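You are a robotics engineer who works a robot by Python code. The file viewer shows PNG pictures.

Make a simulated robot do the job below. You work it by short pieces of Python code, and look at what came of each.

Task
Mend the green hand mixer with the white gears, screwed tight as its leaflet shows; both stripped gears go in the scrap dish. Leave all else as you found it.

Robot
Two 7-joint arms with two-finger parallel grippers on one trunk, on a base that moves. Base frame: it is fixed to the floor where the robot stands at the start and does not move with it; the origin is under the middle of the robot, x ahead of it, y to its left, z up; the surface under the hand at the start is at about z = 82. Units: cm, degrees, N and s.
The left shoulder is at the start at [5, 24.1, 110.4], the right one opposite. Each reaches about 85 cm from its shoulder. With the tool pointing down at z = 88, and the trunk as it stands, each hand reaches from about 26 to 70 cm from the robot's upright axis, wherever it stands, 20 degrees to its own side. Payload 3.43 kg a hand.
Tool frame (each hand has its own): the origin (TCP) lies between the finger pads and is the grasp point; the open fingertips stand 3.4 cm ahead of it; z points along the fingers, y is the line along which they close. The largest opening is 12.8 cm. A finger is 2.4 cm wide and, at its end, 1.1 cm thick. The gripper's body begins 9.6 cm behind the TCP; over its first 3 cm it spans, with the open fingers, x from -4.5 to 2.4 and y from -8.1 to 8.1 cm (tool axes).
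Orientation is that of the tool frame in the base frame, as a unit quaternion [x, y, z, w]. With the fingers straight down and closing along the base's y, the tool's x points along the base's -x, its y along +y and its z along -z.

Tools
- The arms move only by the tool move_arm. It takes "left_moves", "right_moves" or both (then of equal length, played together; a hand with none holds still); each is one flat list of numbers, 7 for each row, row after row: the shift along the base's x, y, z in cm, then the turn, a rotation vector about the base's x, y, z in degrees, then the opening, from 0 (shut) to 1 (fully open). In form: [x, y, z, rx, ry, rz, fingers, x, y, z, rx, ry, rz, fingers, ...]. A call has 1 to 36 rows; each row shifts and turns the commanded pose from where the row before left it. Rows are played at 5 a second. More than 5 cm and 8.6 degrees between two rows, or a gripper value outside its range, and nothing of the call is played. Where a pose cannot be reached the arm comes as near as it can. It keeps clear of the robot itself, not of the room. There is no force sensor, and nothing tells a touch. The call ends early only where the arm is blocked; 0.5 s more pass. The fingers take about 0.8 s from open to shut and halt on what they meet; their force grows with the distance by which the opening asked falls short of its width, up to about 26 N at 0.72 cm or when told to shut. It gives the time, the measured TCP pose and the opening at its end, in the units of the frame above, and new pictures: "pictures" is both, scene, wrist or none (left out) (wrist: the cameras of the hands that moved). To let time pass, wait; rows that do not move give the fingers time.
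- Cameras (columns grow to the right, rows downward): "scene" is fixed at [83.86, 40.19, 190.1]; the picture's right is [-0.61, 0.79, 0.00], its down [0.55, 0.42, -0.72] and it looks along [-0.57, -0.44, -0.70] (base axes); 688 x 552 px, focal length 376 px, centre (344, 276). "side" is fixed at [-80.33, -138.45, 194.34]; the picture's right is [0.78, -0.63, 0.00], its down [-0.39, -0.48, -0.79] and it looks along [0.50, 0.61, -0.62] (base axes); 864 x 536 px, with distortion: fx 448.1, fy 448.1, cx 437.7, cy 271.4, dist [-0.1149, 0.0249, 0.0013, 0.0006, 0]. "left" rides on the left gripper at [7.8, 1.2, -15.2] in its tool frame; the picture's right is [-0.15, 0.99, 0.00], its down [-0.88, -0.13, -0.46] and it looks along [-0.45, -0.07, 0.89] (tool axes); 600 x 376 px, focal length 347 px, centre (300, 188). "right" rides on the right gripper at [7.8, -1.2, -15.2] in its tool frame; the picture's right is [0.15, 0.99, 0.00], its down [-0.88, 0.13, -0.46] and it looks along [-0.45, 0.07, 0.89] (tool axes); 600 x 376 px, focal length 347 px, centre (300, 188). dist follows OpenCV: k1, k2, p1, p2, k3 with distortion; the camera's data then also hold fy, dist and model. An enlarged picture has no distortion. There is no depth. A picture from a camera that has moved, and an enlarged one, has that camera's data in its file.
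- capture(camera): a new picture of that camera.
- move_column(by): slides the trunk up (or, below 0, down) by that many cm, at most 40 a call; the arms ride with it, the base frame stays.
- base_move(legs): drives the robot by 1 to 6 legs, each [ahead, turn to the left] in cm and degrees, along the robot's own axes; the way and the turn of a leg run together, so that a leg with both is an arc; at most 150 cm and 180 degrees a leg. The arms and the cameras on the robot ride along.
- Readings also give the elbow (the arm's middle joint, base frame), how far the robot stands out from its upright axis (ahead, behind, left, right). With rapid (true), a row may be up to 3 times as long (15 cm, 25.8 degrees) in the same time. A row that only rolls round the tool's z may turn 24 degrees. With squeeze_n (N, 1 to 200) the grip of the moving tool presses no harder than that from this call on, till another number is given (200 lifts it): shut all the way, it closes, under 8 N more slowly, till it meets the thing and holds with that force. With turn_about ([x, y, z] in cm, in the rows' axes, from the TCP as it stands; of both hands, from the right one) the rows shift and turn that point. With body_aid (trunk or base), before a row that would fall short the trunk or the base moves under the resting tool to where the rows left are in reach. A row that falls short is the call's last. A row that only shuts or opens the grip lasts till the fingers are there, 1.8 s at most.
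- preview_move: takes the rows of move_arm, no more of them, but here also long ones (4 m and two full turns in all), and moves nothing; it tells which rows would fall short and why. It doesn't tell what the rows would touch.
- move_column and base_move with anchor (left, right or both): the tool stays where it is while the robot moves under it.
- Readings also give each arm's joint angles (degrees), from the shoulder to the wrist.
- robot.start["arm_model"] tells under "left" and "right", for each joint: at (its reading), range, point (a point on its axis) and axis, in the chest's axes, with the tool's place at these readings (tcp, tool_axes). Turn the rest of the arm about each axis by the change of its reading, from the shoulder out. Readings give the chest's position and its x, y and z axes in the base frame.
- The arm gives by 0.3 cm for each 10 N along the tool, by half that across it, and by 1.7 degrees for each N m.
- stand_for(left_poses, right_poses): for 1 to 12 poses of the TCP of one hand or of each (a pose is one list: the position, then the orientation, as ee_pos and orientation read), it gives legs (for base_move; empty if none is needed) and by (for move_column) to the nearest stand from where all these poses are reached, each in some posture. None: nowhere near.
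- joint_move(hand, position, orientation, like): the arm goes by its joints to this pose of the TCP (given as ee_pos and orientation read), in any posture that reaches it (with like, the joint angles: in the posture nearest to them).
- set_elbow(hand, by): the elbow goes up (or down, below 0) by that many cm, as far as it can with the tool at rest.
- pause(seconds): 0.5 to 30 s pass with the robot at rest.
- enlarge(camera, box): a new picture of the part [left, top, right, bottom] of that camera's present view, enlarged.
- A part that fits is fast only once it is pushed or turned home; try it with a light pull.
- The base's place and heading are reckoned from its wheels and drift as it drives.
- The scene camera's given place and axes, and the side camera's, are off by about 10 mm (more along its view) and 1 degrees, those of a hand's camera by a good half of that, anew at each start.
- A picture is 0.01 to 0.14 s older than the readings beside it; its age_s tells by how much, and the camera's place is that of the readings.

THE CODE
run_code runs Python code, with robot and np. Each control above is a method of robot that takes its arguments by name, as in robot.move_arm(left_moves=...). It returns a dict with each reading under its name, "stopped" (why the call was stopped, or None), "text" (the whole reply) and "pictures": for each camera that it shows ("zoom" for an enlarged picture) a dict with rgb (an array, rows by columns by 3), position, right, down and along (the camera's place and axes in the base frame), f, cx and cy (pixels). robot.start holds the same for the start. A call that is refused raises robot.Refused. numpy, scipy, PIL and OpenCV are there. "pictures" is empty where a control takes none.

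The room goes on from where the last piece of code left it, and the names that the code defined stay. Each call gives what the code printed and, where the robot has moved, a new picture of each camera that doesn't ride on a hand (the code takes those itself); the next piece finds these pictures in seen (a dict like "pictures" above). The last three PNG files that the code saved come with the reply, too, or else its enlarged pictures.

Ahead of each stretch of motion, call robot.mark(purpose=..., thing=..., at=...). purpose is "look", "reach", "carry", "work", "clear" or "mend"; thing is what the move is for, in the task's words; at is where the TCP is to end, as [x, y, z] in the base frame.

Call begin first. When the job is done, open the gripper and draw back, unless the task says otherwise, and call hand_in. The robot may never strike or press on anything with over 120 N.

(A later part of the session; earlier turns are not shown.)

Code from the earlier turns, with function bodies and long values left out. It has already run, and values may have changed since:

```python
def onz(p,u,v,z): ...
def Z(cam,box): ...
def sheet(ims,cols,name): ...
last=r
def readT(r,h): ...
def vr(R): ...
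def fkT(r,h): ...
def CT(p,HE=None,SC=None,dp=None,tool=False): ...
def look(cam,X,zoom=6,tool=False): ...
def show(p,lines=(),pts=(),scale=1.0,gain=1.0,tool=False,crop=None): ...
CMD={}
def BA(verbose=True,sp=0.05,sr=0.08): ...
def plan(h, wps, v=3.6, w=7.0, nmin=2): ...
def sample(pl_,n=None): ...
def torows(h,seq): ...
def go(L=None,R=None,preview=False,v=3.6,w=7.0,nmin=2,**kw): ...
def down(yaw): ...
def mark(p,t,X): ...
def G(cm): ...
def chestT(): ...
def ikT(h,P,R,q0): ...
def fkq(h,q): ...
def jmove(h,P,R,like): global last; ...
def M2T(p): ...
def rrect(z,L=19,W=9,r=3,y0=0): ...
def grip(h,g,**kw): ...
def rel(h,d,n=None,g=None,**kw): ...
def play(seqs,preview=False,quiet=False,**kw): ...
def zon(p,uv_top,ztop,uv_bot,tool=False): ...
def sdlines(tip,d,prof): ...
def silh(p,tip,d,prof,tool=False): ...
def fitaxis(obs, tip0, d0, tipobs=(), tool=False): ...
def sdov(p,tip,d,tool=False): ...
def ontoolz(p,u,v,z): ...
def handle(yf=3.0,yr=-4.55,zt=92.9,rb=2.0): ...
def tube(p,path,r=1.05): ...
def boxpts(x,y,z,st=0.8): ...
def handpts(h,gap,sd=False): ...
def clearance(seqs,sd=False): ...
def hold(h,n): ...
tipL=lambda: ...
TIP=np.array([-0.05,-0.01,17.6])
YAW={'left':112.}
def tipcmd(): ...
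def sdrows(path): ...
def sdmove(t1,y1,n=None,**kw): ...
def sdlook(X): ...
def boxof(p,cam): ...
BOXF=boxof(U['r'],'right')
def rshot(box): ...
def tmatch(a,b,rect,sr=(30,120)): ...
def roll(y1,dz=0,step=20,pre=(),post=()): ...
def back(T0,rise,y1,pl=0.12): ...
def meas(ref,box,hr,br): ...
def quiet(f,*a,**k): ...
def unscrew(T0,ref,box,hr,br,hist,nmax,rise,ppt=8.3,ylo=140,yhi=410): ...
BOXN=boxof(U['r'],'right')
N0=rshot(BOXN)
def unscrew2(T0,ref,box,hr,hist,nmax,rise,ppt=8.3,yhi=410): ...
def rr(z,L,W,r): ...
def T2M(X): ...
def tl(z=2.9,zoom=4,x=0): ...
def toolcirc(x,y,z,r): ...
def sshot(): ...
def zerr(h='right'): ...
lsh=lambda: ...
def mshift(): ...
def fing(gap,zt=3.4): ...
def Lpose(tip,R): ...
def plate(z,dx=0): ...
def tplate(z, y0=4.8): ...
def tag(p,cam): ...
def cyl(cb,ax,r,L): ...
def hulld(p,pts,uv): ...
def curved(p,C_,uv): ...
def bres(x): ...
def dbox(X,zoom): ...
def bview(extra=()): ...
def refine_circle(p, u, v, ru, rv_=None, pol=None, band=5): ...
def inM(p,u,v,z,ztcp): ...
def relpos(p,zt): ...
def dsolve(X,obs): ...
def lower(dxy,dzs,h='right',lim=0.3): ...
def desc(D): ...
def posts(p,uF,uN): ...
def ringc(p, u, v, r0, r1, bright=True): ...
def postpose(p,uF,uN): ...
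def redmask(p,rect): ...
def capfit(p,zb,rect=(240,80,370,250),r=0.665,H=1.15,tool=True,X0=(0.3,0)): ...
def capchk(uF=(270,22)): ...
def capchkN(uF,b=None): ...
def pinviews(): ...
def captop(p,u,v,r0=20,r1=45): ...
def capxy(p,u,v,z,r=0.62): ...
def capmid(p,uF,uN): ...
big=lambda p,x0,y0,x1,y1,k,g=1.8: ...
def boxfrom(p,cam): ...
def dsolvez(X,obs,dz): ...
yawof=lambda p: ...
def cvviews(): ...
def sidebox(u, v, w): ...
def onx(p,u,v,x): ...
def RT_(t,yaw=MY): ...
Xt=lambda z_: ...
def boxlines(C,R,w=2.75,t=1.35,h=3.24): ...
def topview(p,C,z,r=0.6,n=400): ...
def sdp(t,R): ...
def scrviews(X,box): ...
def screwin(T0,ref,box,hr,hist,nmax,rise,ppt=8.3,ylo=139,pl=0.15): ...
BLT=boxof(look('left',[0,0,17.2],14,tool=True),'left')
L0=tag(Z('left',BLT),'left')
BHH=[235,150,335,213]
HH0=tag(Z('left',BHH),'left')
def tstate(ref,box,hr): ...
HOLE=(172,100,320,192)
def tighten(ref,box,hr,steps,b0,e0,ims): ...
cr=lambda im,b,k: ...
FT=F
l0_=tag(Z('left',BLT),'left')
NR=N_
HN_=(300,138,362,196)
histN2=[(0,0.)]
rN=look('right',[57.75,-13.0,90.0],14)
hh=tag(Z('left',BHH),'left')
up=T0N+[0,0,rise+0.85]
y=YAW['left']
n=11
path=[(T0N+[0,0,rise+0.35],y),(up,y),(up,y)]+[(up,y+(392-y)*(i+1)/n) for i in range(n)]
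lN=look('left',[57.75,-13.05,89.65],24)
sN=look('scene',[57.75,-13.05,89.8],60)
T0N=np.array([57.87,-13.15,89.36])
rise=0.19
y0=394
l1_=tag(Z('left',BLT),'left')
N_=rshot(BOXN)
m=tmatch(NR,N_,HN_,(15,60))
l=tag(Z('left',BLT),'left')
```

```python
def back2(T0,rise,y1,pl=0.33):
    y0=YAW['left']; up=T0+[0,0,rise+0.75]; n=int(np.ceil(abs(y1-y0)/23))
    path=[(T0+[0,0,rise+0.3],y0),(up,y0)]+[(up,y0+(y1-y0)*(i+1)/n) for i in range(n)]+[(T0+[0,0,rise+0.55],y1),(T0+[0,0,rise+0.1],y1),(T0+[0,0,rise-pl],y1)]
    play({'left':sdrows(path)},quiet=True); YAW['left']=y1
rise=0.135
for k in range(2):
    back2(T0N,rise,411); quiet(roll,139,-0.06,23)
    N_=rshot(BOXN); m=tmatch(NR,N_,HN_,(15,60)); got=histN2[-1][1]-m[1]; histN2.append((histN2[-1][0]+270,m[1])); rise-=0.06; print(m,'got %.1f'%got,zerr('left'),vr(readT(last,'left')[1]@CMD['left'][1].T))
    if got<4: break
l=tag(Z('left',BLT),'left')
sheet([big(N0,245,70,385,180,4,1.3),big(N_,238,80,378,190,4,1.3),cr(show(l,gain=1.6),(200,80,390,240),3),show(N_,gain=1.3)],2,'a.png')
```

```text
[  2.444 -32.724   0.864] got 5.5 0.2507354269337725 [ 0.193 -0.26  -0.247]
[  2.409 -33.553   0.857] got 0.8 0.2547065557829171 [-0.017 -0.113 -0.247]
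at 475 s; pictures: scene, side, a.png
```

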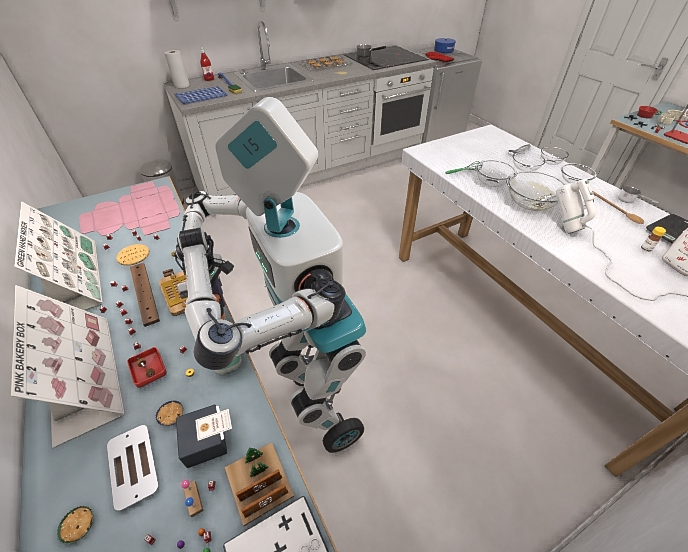

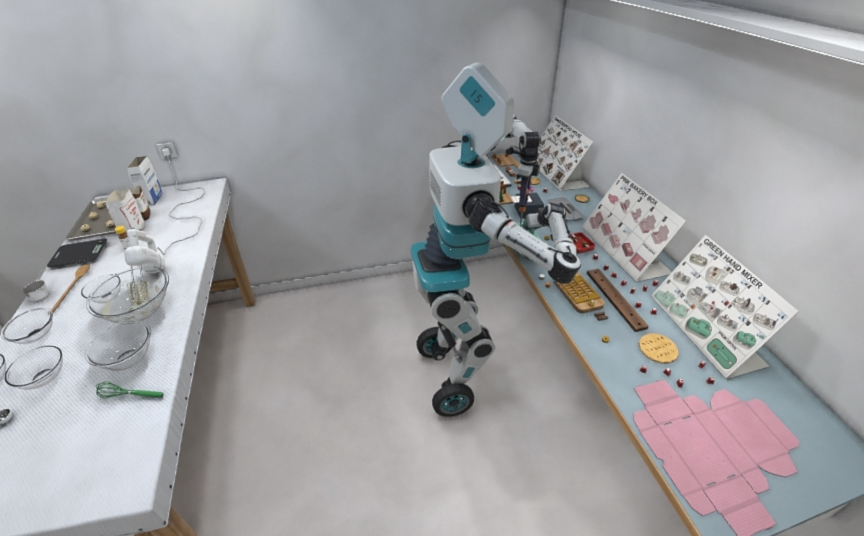

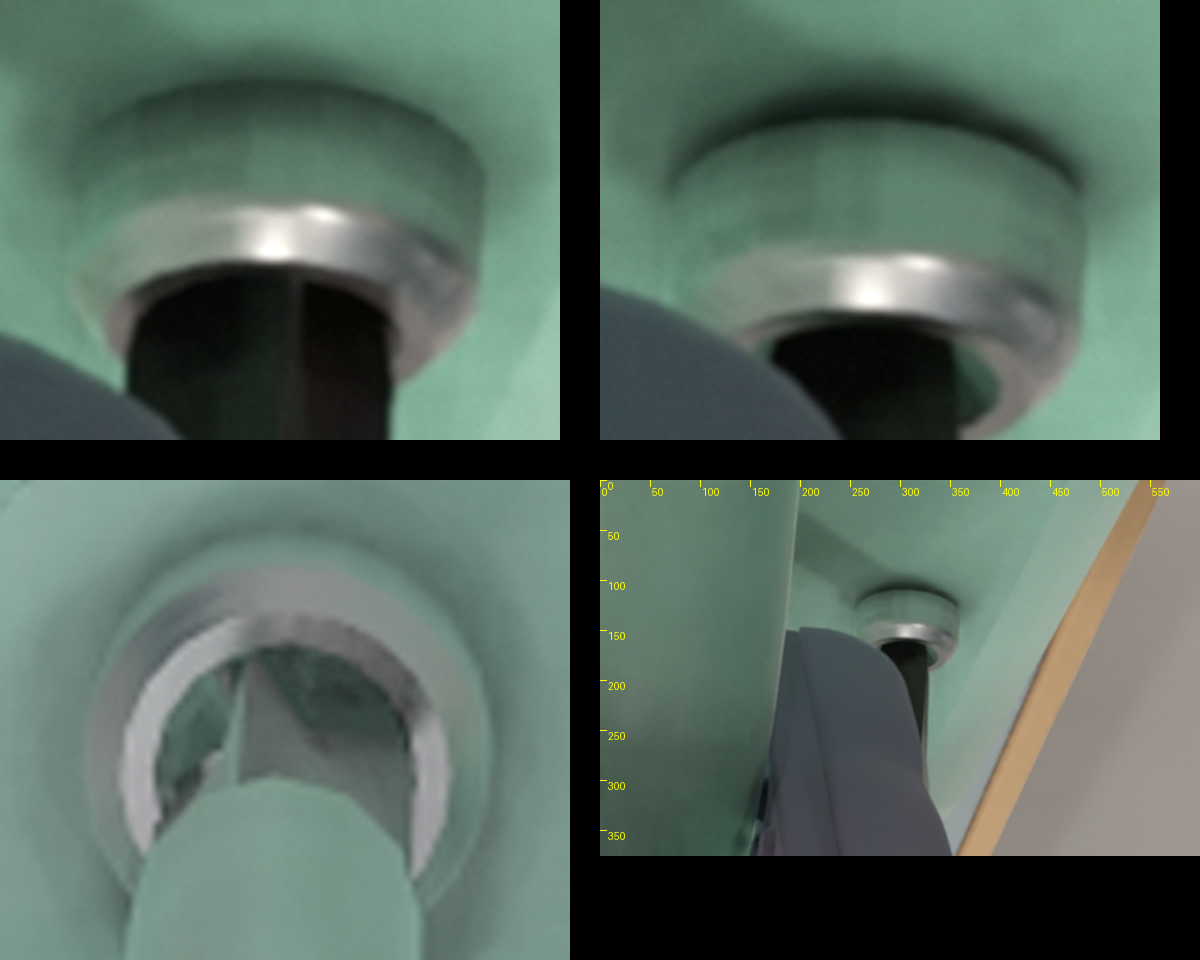

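```python
rise=0.075; up=T0N+[0,0,rise+0.8]; y=YAW['left']; n=11
mark('mend','near screw',sdp(T0N,down(390)))
path=[(T0N+[0,0,rise+0.3],y),(up,y)]+[(up,y+(385-y)*(i+1)/n) for i in range(n)]
play({'left':sdrows(path)}); YAW['left']=385
l=tag(Z('left',BLT),'left'); N_=rshot(BOXN); print(tmatch(NR,N_,HN_,(15,60))); lN=look('left',[57.8,-13.1,89.55],24)
sheet([show(l,gain=1.6),show(N_,gain=1.3),topview(lN,onz(CT(lN),300,188,89.55),89.55)],2,'a.png')
print(tipcmd(),fkT(last,'left')[0]+fkT(last,'left')[1]@TIP, readT(last,'left')[0]+readT(last,'left')[1]@TIP)
hh=tag(Z('left',BHH),'left'); print(tmatch(HH0,hh,HOLE,(80,30)))
```

```text
left n 13 t 478.4 pos [ 57.872 -13.145 108.08 ] err [-0.048 -0.007  0.245] [ 0.208  0.095 -0.327] gap 3.24 q [146, 14, -115, 112, -40, 69, 102]
[  2.967 -32.968   0.836]
[ 57.87  -13.15   90.235] [ 57.69  -13.147  90.424] [ 57.793 -13.093  90.48 ]
[ 2.232 -2.2    0.978]
at 478 s; pictures: scene, side, a.png
```

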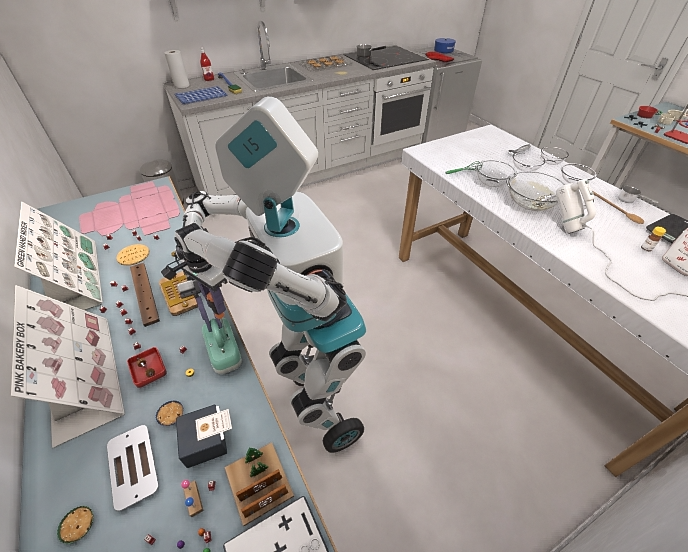

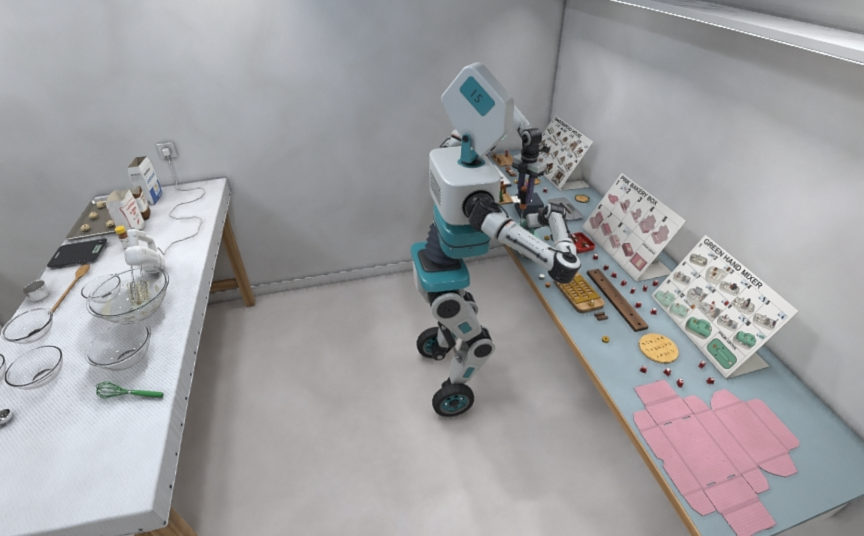

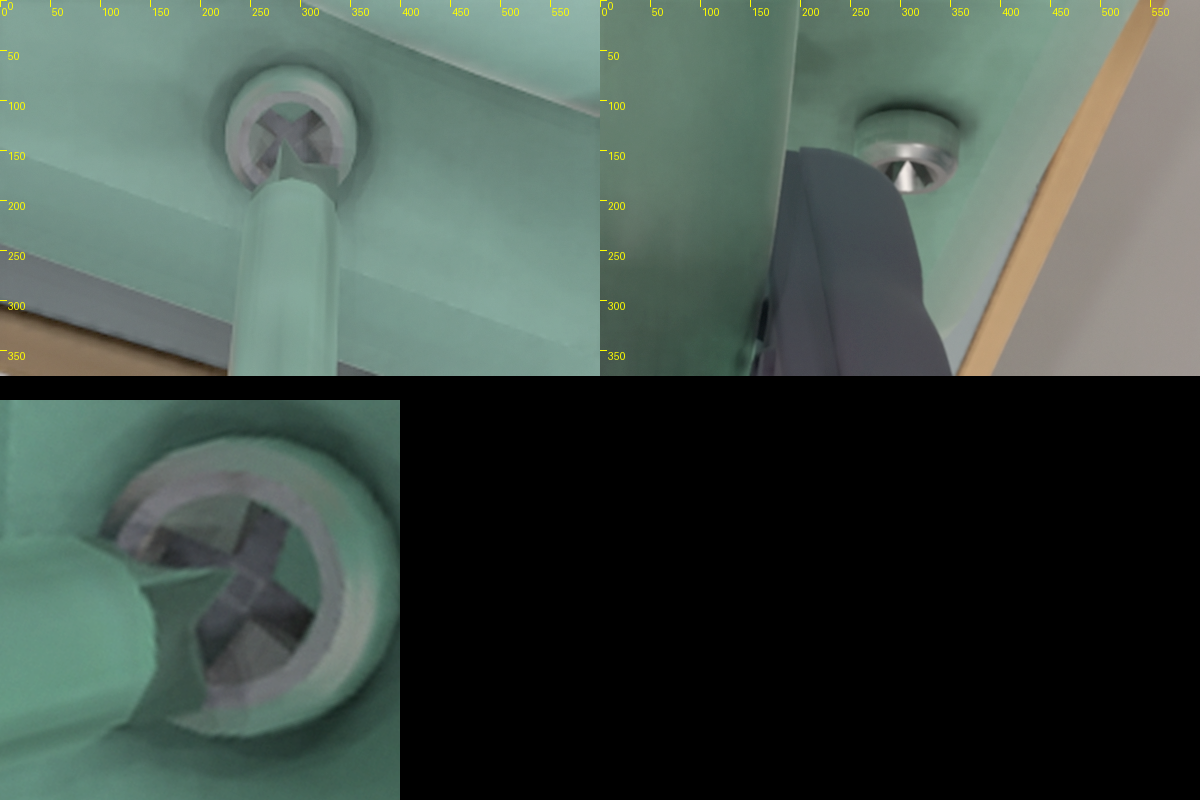

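```python
y0=409; T0N=np.array([57.86,-13.12,89.36]); mark('work','near screw',sdp(T0N,down(y0)))
play({'left':sdrows([(T0N+[0,0,rise+0.7],393),(T0N+[0,0,rise+0.55],401),(T0N+[0,0,rise+0.4],y0),(T0N+[0,0,rise+0.05],y0),(T0N+[0,0,rise-0.4],y0)])},quiet=True); YAW['left']=y0
l1_=tag(Z('left',BLT),'left'); print('zerr',zerr('left'), tmatch(l0_,l1_,(225,95,365,260),(20,20)))
def slowroll(d,vmax=15):
    t0=tipcmd(); y0=YAW['left']; st=[]; v=5
    while sum(st)<d-1e-6: st.append(min(v,d-sum(st))); v=min(vmax,v+4)
    cs=np.cumsum(st); play({'left':sdrows([(t0+[0,0,-0.08*c_/360],y0-c_) for c_ in cs])},quiet=True); YAW['left']=y0-d
def nstate():
    N_=rshot(BOXN); m=tmatch(NR,N_,HN_,(15,60)); l=tag(Z('left',BLT),'left'); print('yaw',YAW['left'],m,'zerr %.2f'%zerr('left'),vr(readT(last,'left')[1]@CMD['left'][1].T),last['left_joint angles']); return N_,l,m
N1_,_,m0=nstate()
slowroll(130); N_,l,m=nstate()
sheet([cr(show(x,gain=1.6),(200,80,390,240),3) for x in (l1_,l)]+[big(N1_,238,80,378,190,4,1.3),big(N_,238,80,378,190,4,1.3)],2,'a.png')
```

```text
zerr 0.2770168366039911 [-0.104 -2.481  0.949]
yaw 409 [  3.18  -33.57    0.872] zerr 0.28 [-0.044  0.252 -0.302] [149.5, 11.6, -120.6, 113.7, -35.5, 64.0, 122.0]
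yaw 279 [  2.441 -34.397   0.853] zerr 0.29 [ 0.512 -0.017 -0.105] [125.9, 18.8, -97.4, 113.6, -56.8, 82.2, 10.6]
at 482 s; pictures: scene, side, a.png
```

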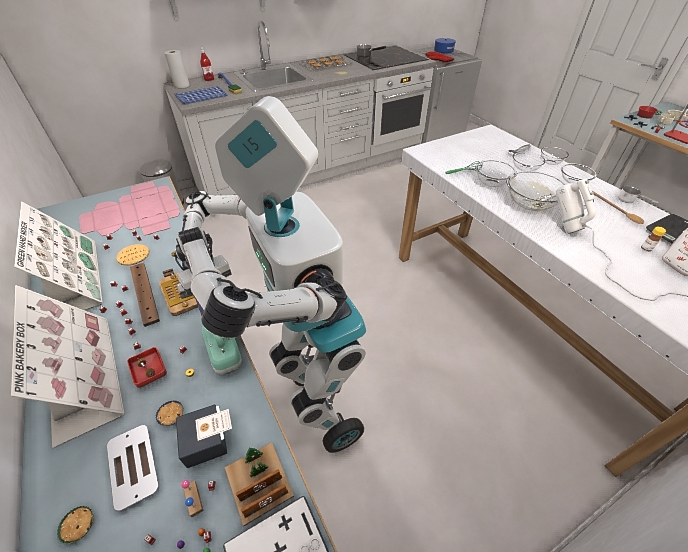

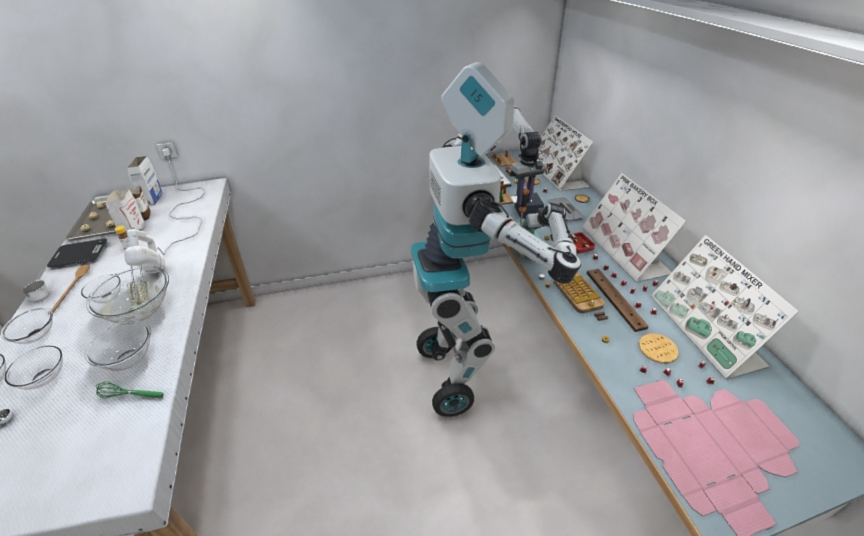

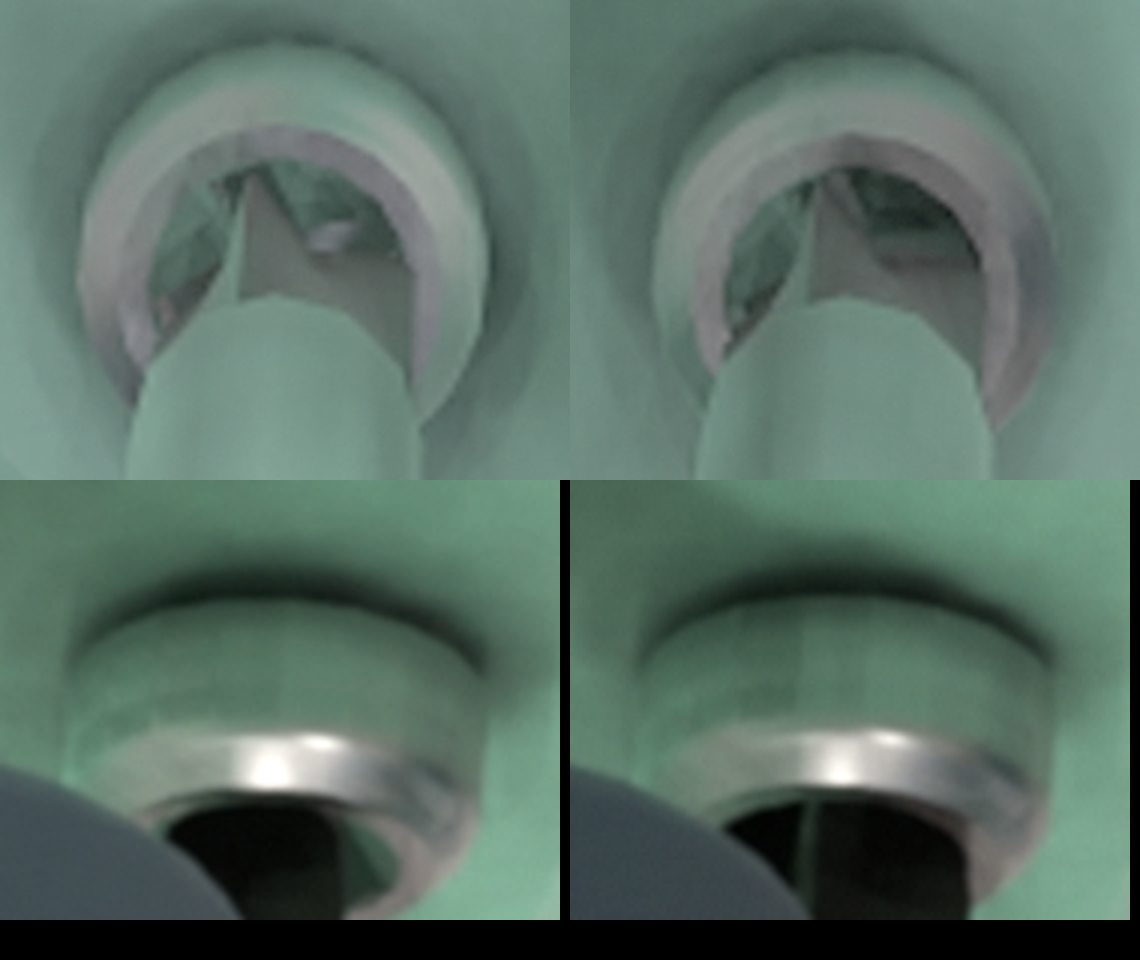

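```python
A_=[];B_=[]
for k in range(3):
    slowroll(45); N_,l,m=nstate(); A_.append(cr(show(l,gain=1.6),(200,80,390,240),3)); B_.append(big(N_,238,80,378,190,4,1.3))
    print('   hole',tmatch(HH0,tag(Z('left',BHH),'left'),HOLE,(80,30)), 'far head',tmatch(FT,rshot(BOXF),(245,85,360,142),(10,10)))
sheet(A_+B_,3,'a.png')
```

```text
yaw 234 [  2.551 -35.394   0.841] zerr 0.44 [ 0.233 -0.106 -0.104] [118.9, 19.6, -90.3, 113.8, -61.3, 87.9, -30.9]
   hole [ 2.811 -2.772  0.876] far head [-0.595  2.837  0.963]
yaw 189 [  2.501 -35.262   0.847] zerr 0.38 [ 0.273 -0.516 -0.528] [112.9, 19.4, -84.1, 114.2, -65.1, 93.3, -73.2]
   hole [ 3.956 -2.813  0.951] far head [-0.632  2.8    0.964]
yaw 144 [  2.746 -35.468   0.845] zerr 0.36 [ 0.216 -0.138 -0.157] [106.8, 18.7, -78.9, 114.0, -68.5, 98.3, -116.1]
   hole [ 3.385 -2.798  0.989] far head [-0.614  2.828  0.964]
at 486 s; pictures: scene, side, a.png
```

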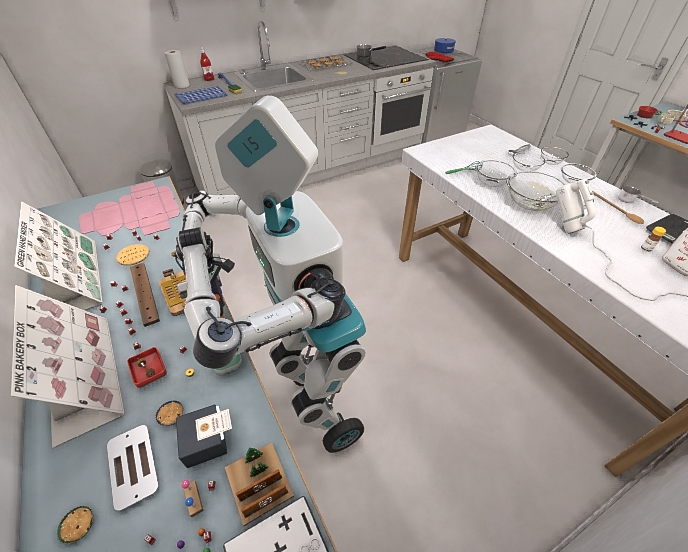

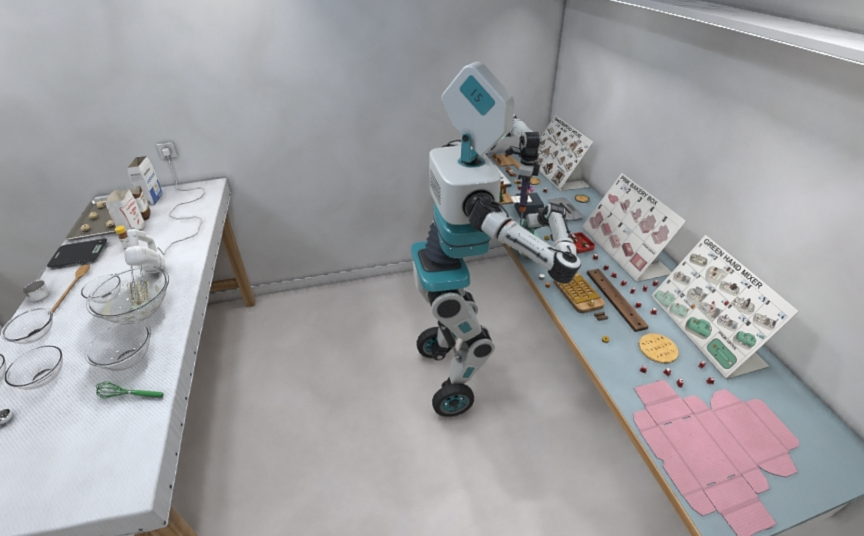

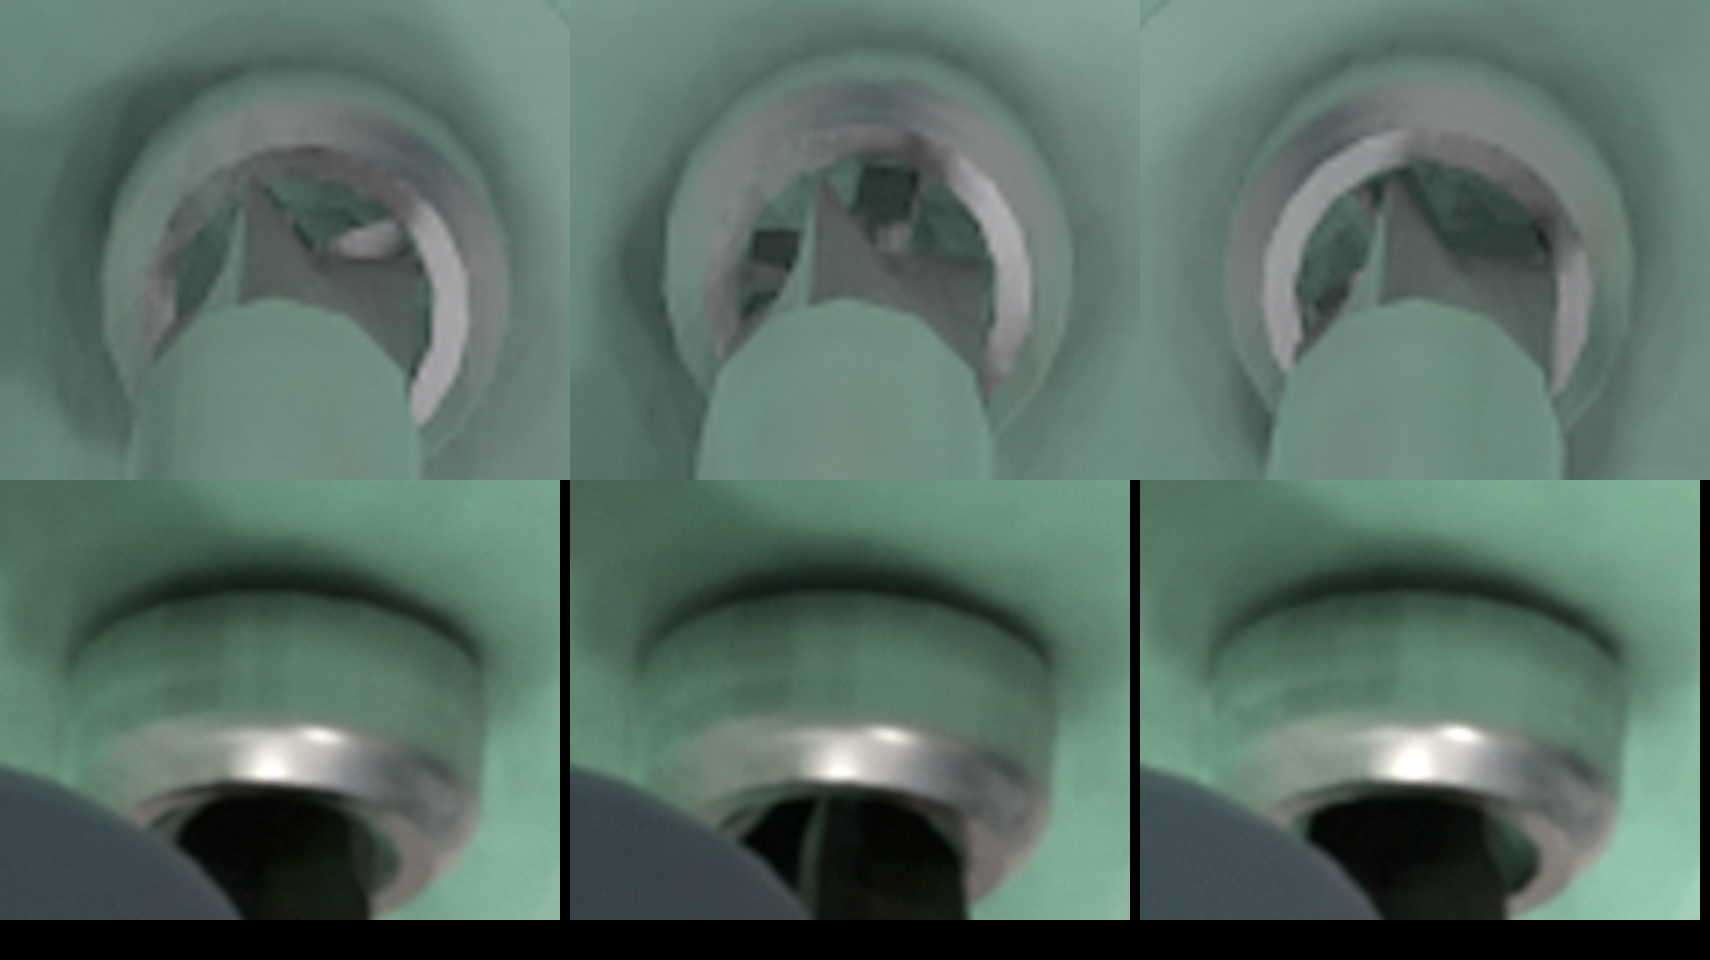

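```python
t=tipcmd(); y=YAW['left']
play({'left':sdrows([(t+[0,0,-0.18],y),(t+[0,0,-0.35],y)])},quiet=True)
N1_,l1_,m=nstate()
slowroll(40); N_,l,m=nstate(); print(tipcmd())
sheet([cr(show(x,gain=1.6),(200,80,390,240),3) for x in (l1_,l)]+[big(N1_,238,80,378,190,4,1.3),big(N_,238,80,378,190,4,1.3)],2,'a.png')
```

```text
yaw 144 [  2.842 -35.604   0.842] zerr 0.56 [ 0.33  -0.15  -0.157] [106.8, 18.6, -79.0, 114.1, -68.7, 98.2, -115.9]
yaw 104 [  2.762 -36.526   0.833] zerr 0.63 [ 0.003 -0.256  0.122] [102.6, 17.8, -74.7, 114.4, -71.1, 102.1, -154.0]
[ 57.86  -13.12   88.617]
at 488 s; pictures: scene, side, a.png
```

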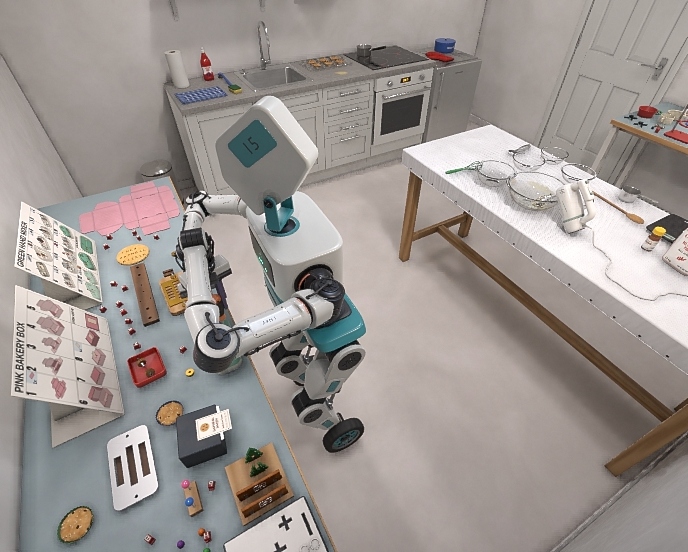

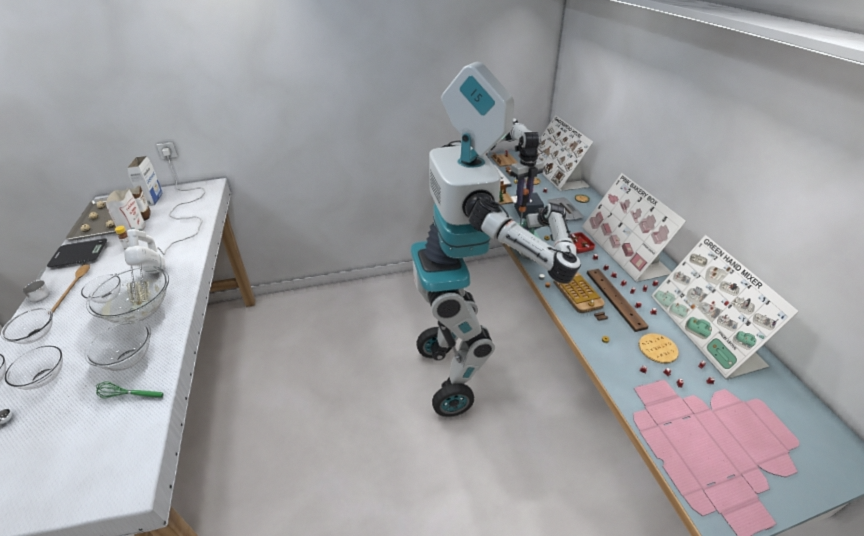

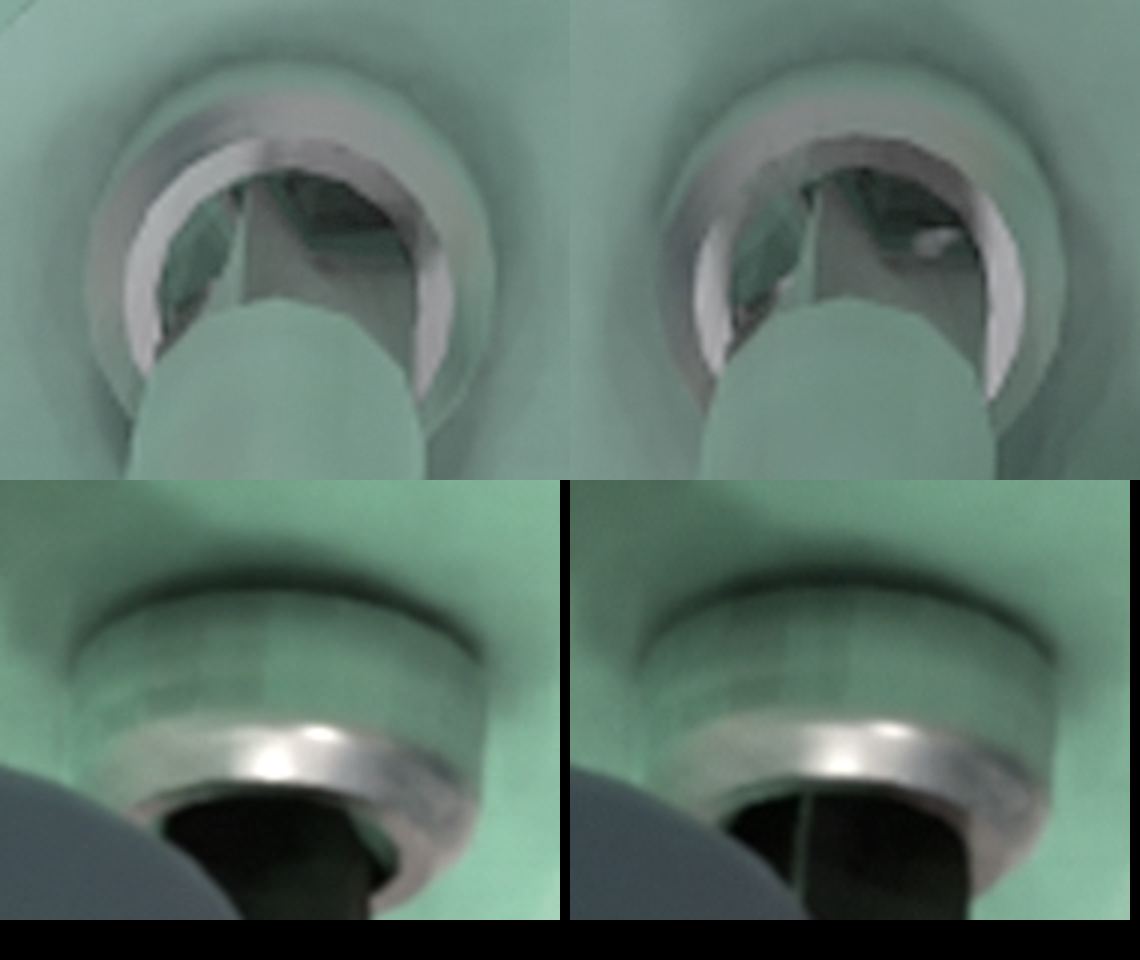

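```python
print(YAW, tipcmd(), T0N)
N_,l,m=nstate()
```

```text
{'left': 104} [ 57.86  -13.12   88.617] [ 57.86 -13.12  89.36]
yaw 104 [  2.787 -36.529   0.833] zerr 0.63 [ 0.003 -0.256  0.122] [102.6, 17.8, -74.7, 114.4, -71.1, 102.1, -154.0]
at 488 s; pictures: 1248_zoom.png, 1249_zoom.png
```

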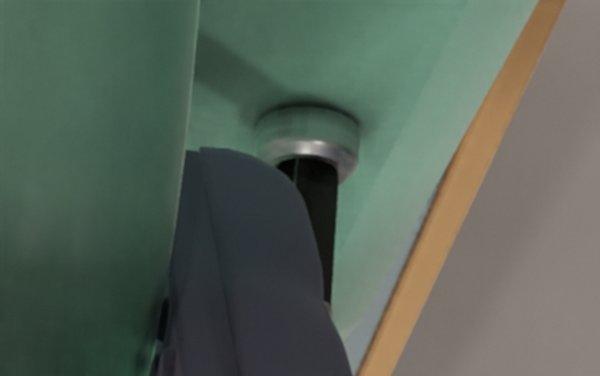

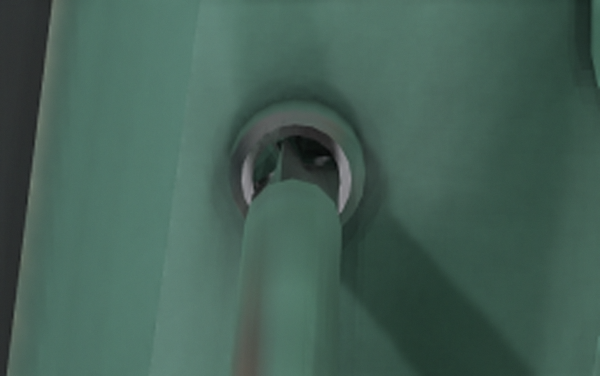

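```python
mark('work','near screw',sdp([57.86,-13.12,88.6],down(374)))
back2(T0N,0.0,374,pl=0.77)
N_,l,m=nstate()
```

```text
yaw 374 [  3.509 -36.658   0.852] zerr 0.73 [0.504 0.295 0.116] [144.8, 13.3, -116.2, 113.3, -40.6, 67.3, 91.9]
at 492 s; pictures: scene, side, 1251_zoom.png, 1252_zoom.png
```

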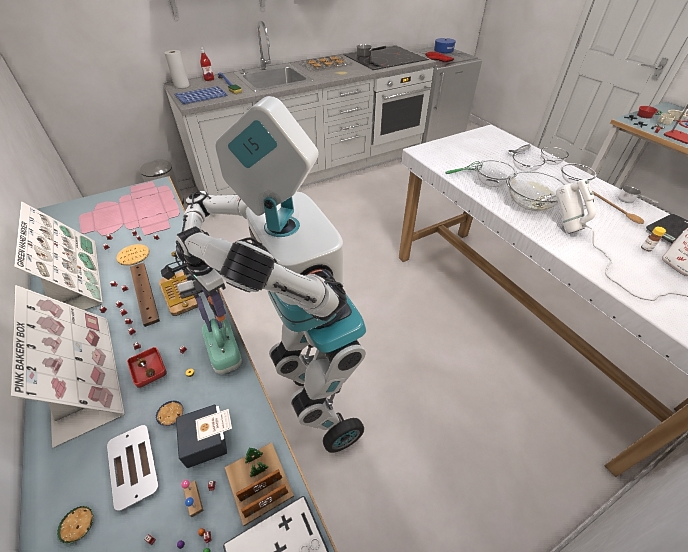

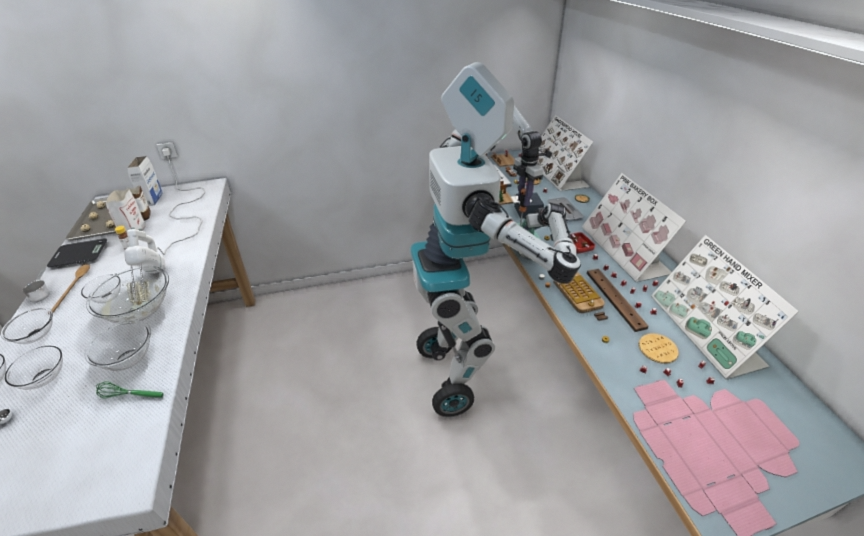

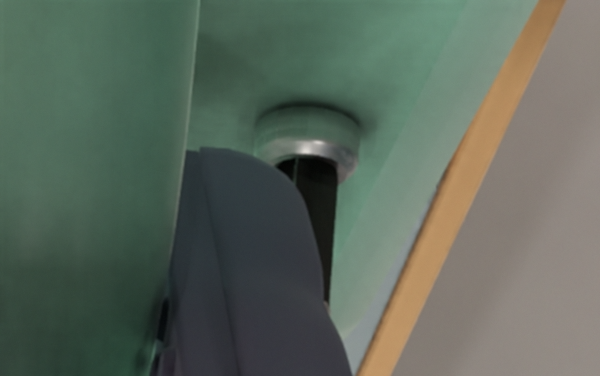

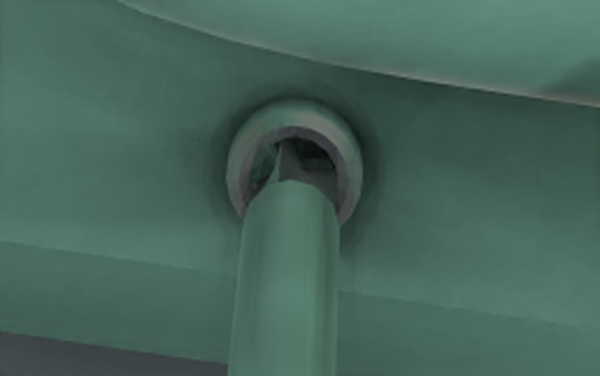

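```python
slowroll(180)
N_,l,m=nstate()
```

```text
yaw 194 [  3.056 -40.808   0.765] zerr 0.73 [ 0.254 -0.034  0.116] [115.5, 19.4, -87.0, 113.8, -63.5, 91.0, -69.0]
at 495 s; pictures: scene, side, 1255_zoom.png, 1256_zoom.png
```

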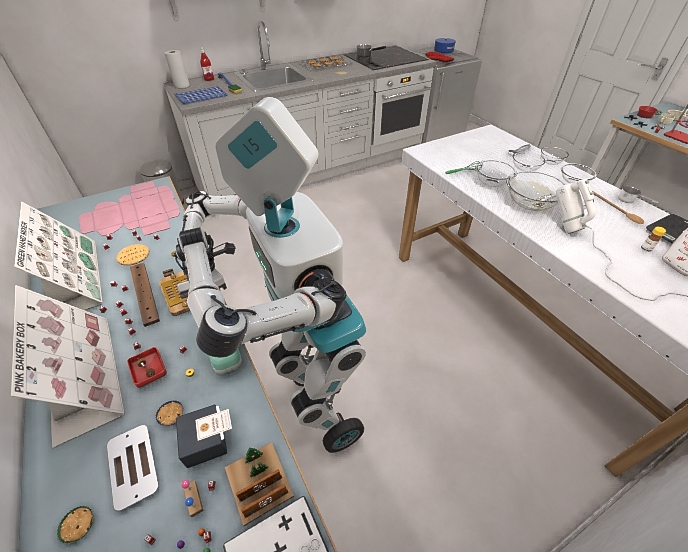

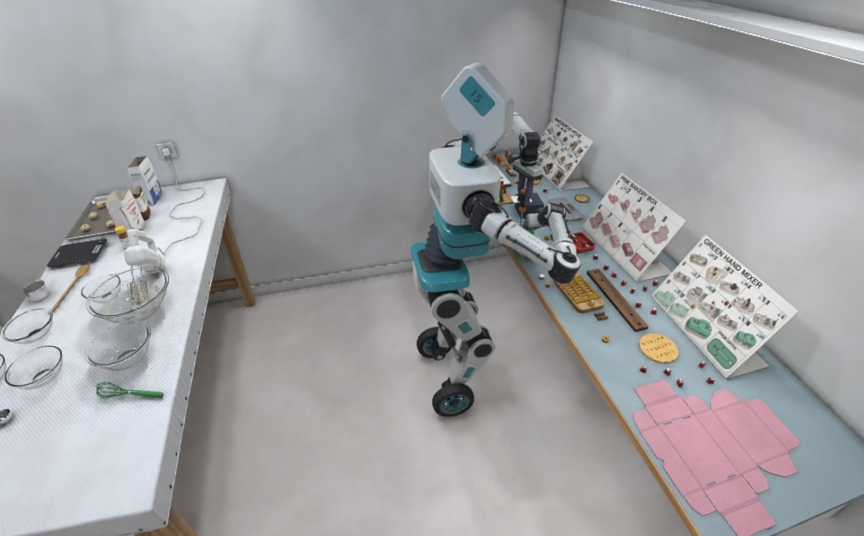

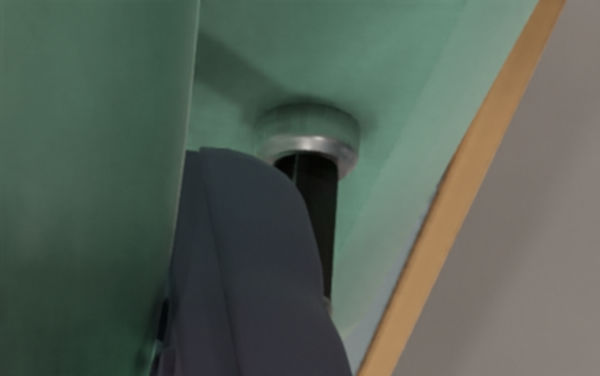

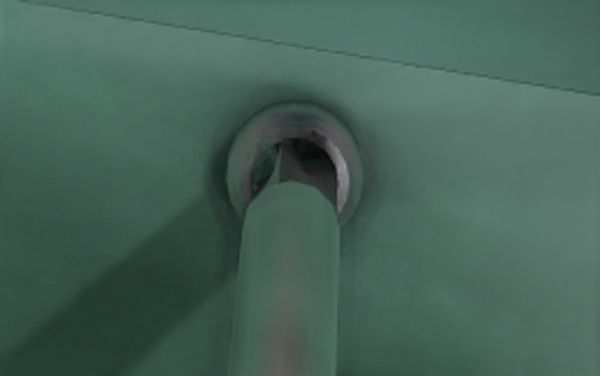

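```python
slowroll(90)
N_,l,m=nstate()
```

```text
yaw 104 [  3.134 -42.121   0.737] zerr 0.69 [ 0.206 -0.1    0.283] [104.2, 18.1, -76.3, 113.9, -70.0, 100.8, -154.7]
at 497 s; pictures: scene, side, 1259_zoom.png, 1260_zoom.png
```

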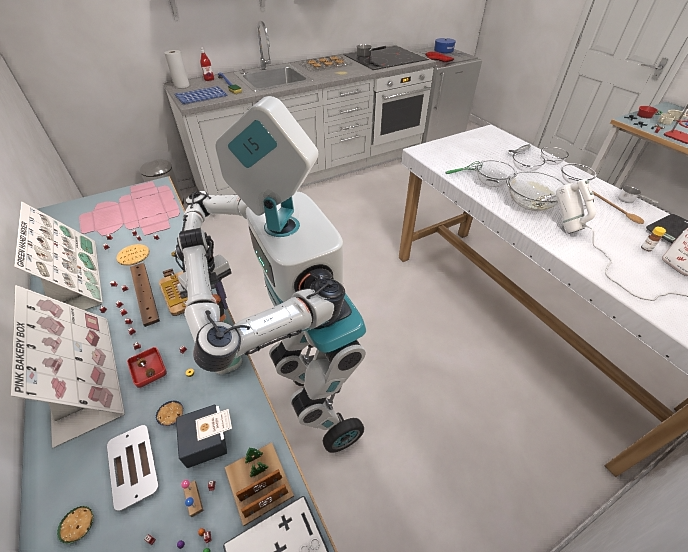

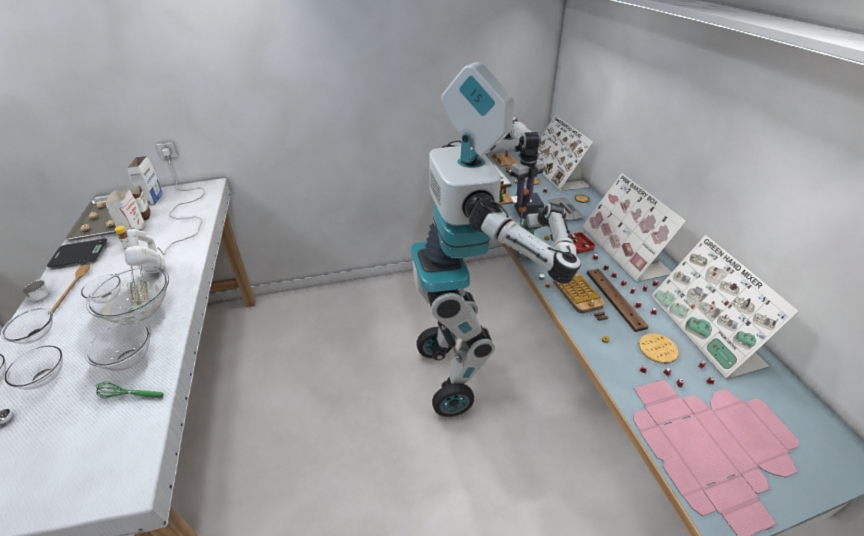

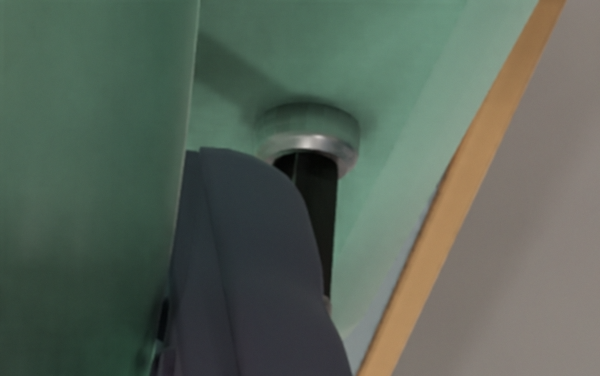

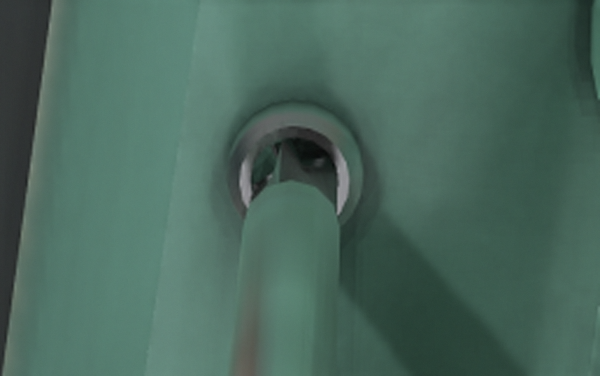

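```python
NS0=N_
back2(T0N,0.0,194,pl=0.8)
N_,l,m=nstate()
```

```text
yaw 194 [  2.884 -42.229   0.736] zerr 0.69 [ 0.475 -0.321 -0.227] [115.7, 19.3, -87.6, 114.1, -63.6, 90.4, -69.3]
at 499 s; pictures: scene, side, 1263_zoom.png, 1264_zoom.png
```

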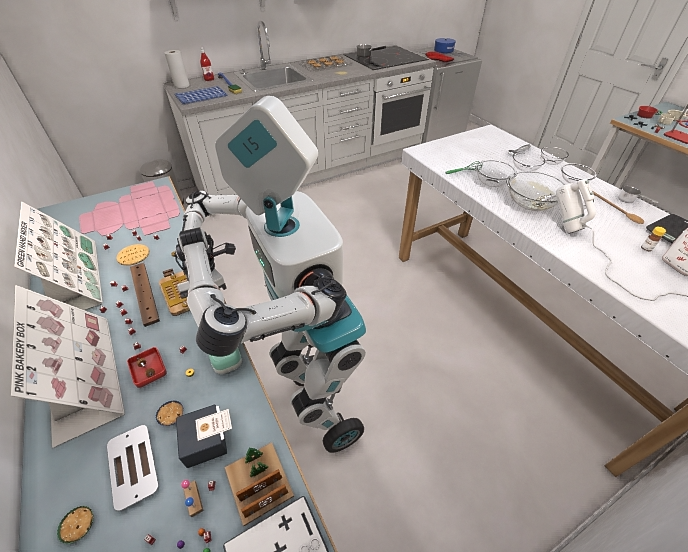

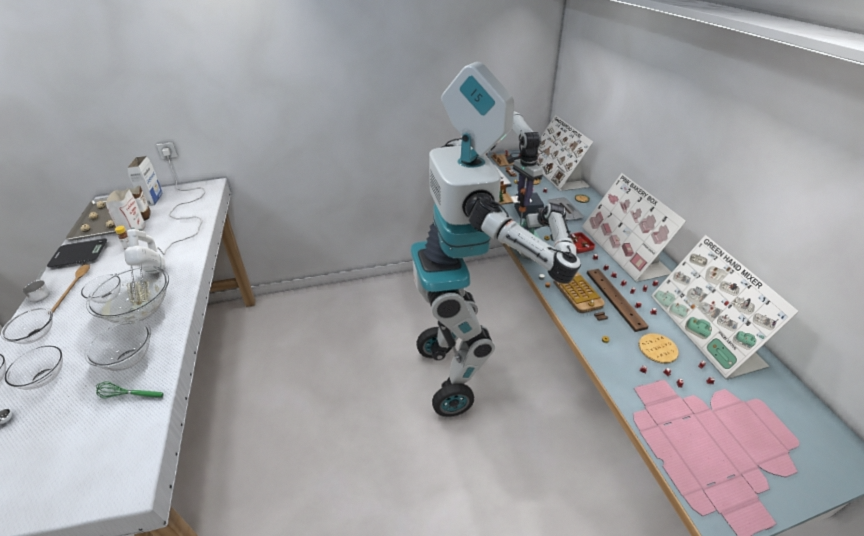

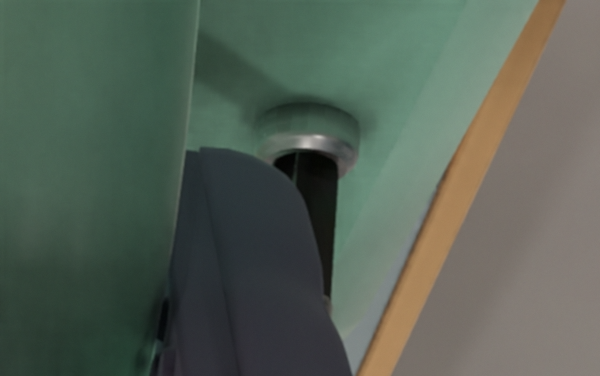

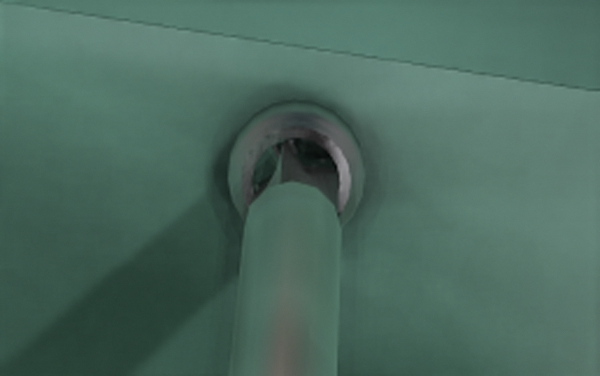

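```python
slowroll(65,vmax=12)
N_,l,m=nstate()
```

```text
yaw 129 [  2.72  -42.362   0.735] zerr 0.71 [ 0.031 -0.361  0.214] [107.7, 18.9, -79.7, 114.5, -68.3, 97.3, -130.7]
at 501 s; pictures: scene, side, 1267_zoom.png, 1268_zoom.png
```

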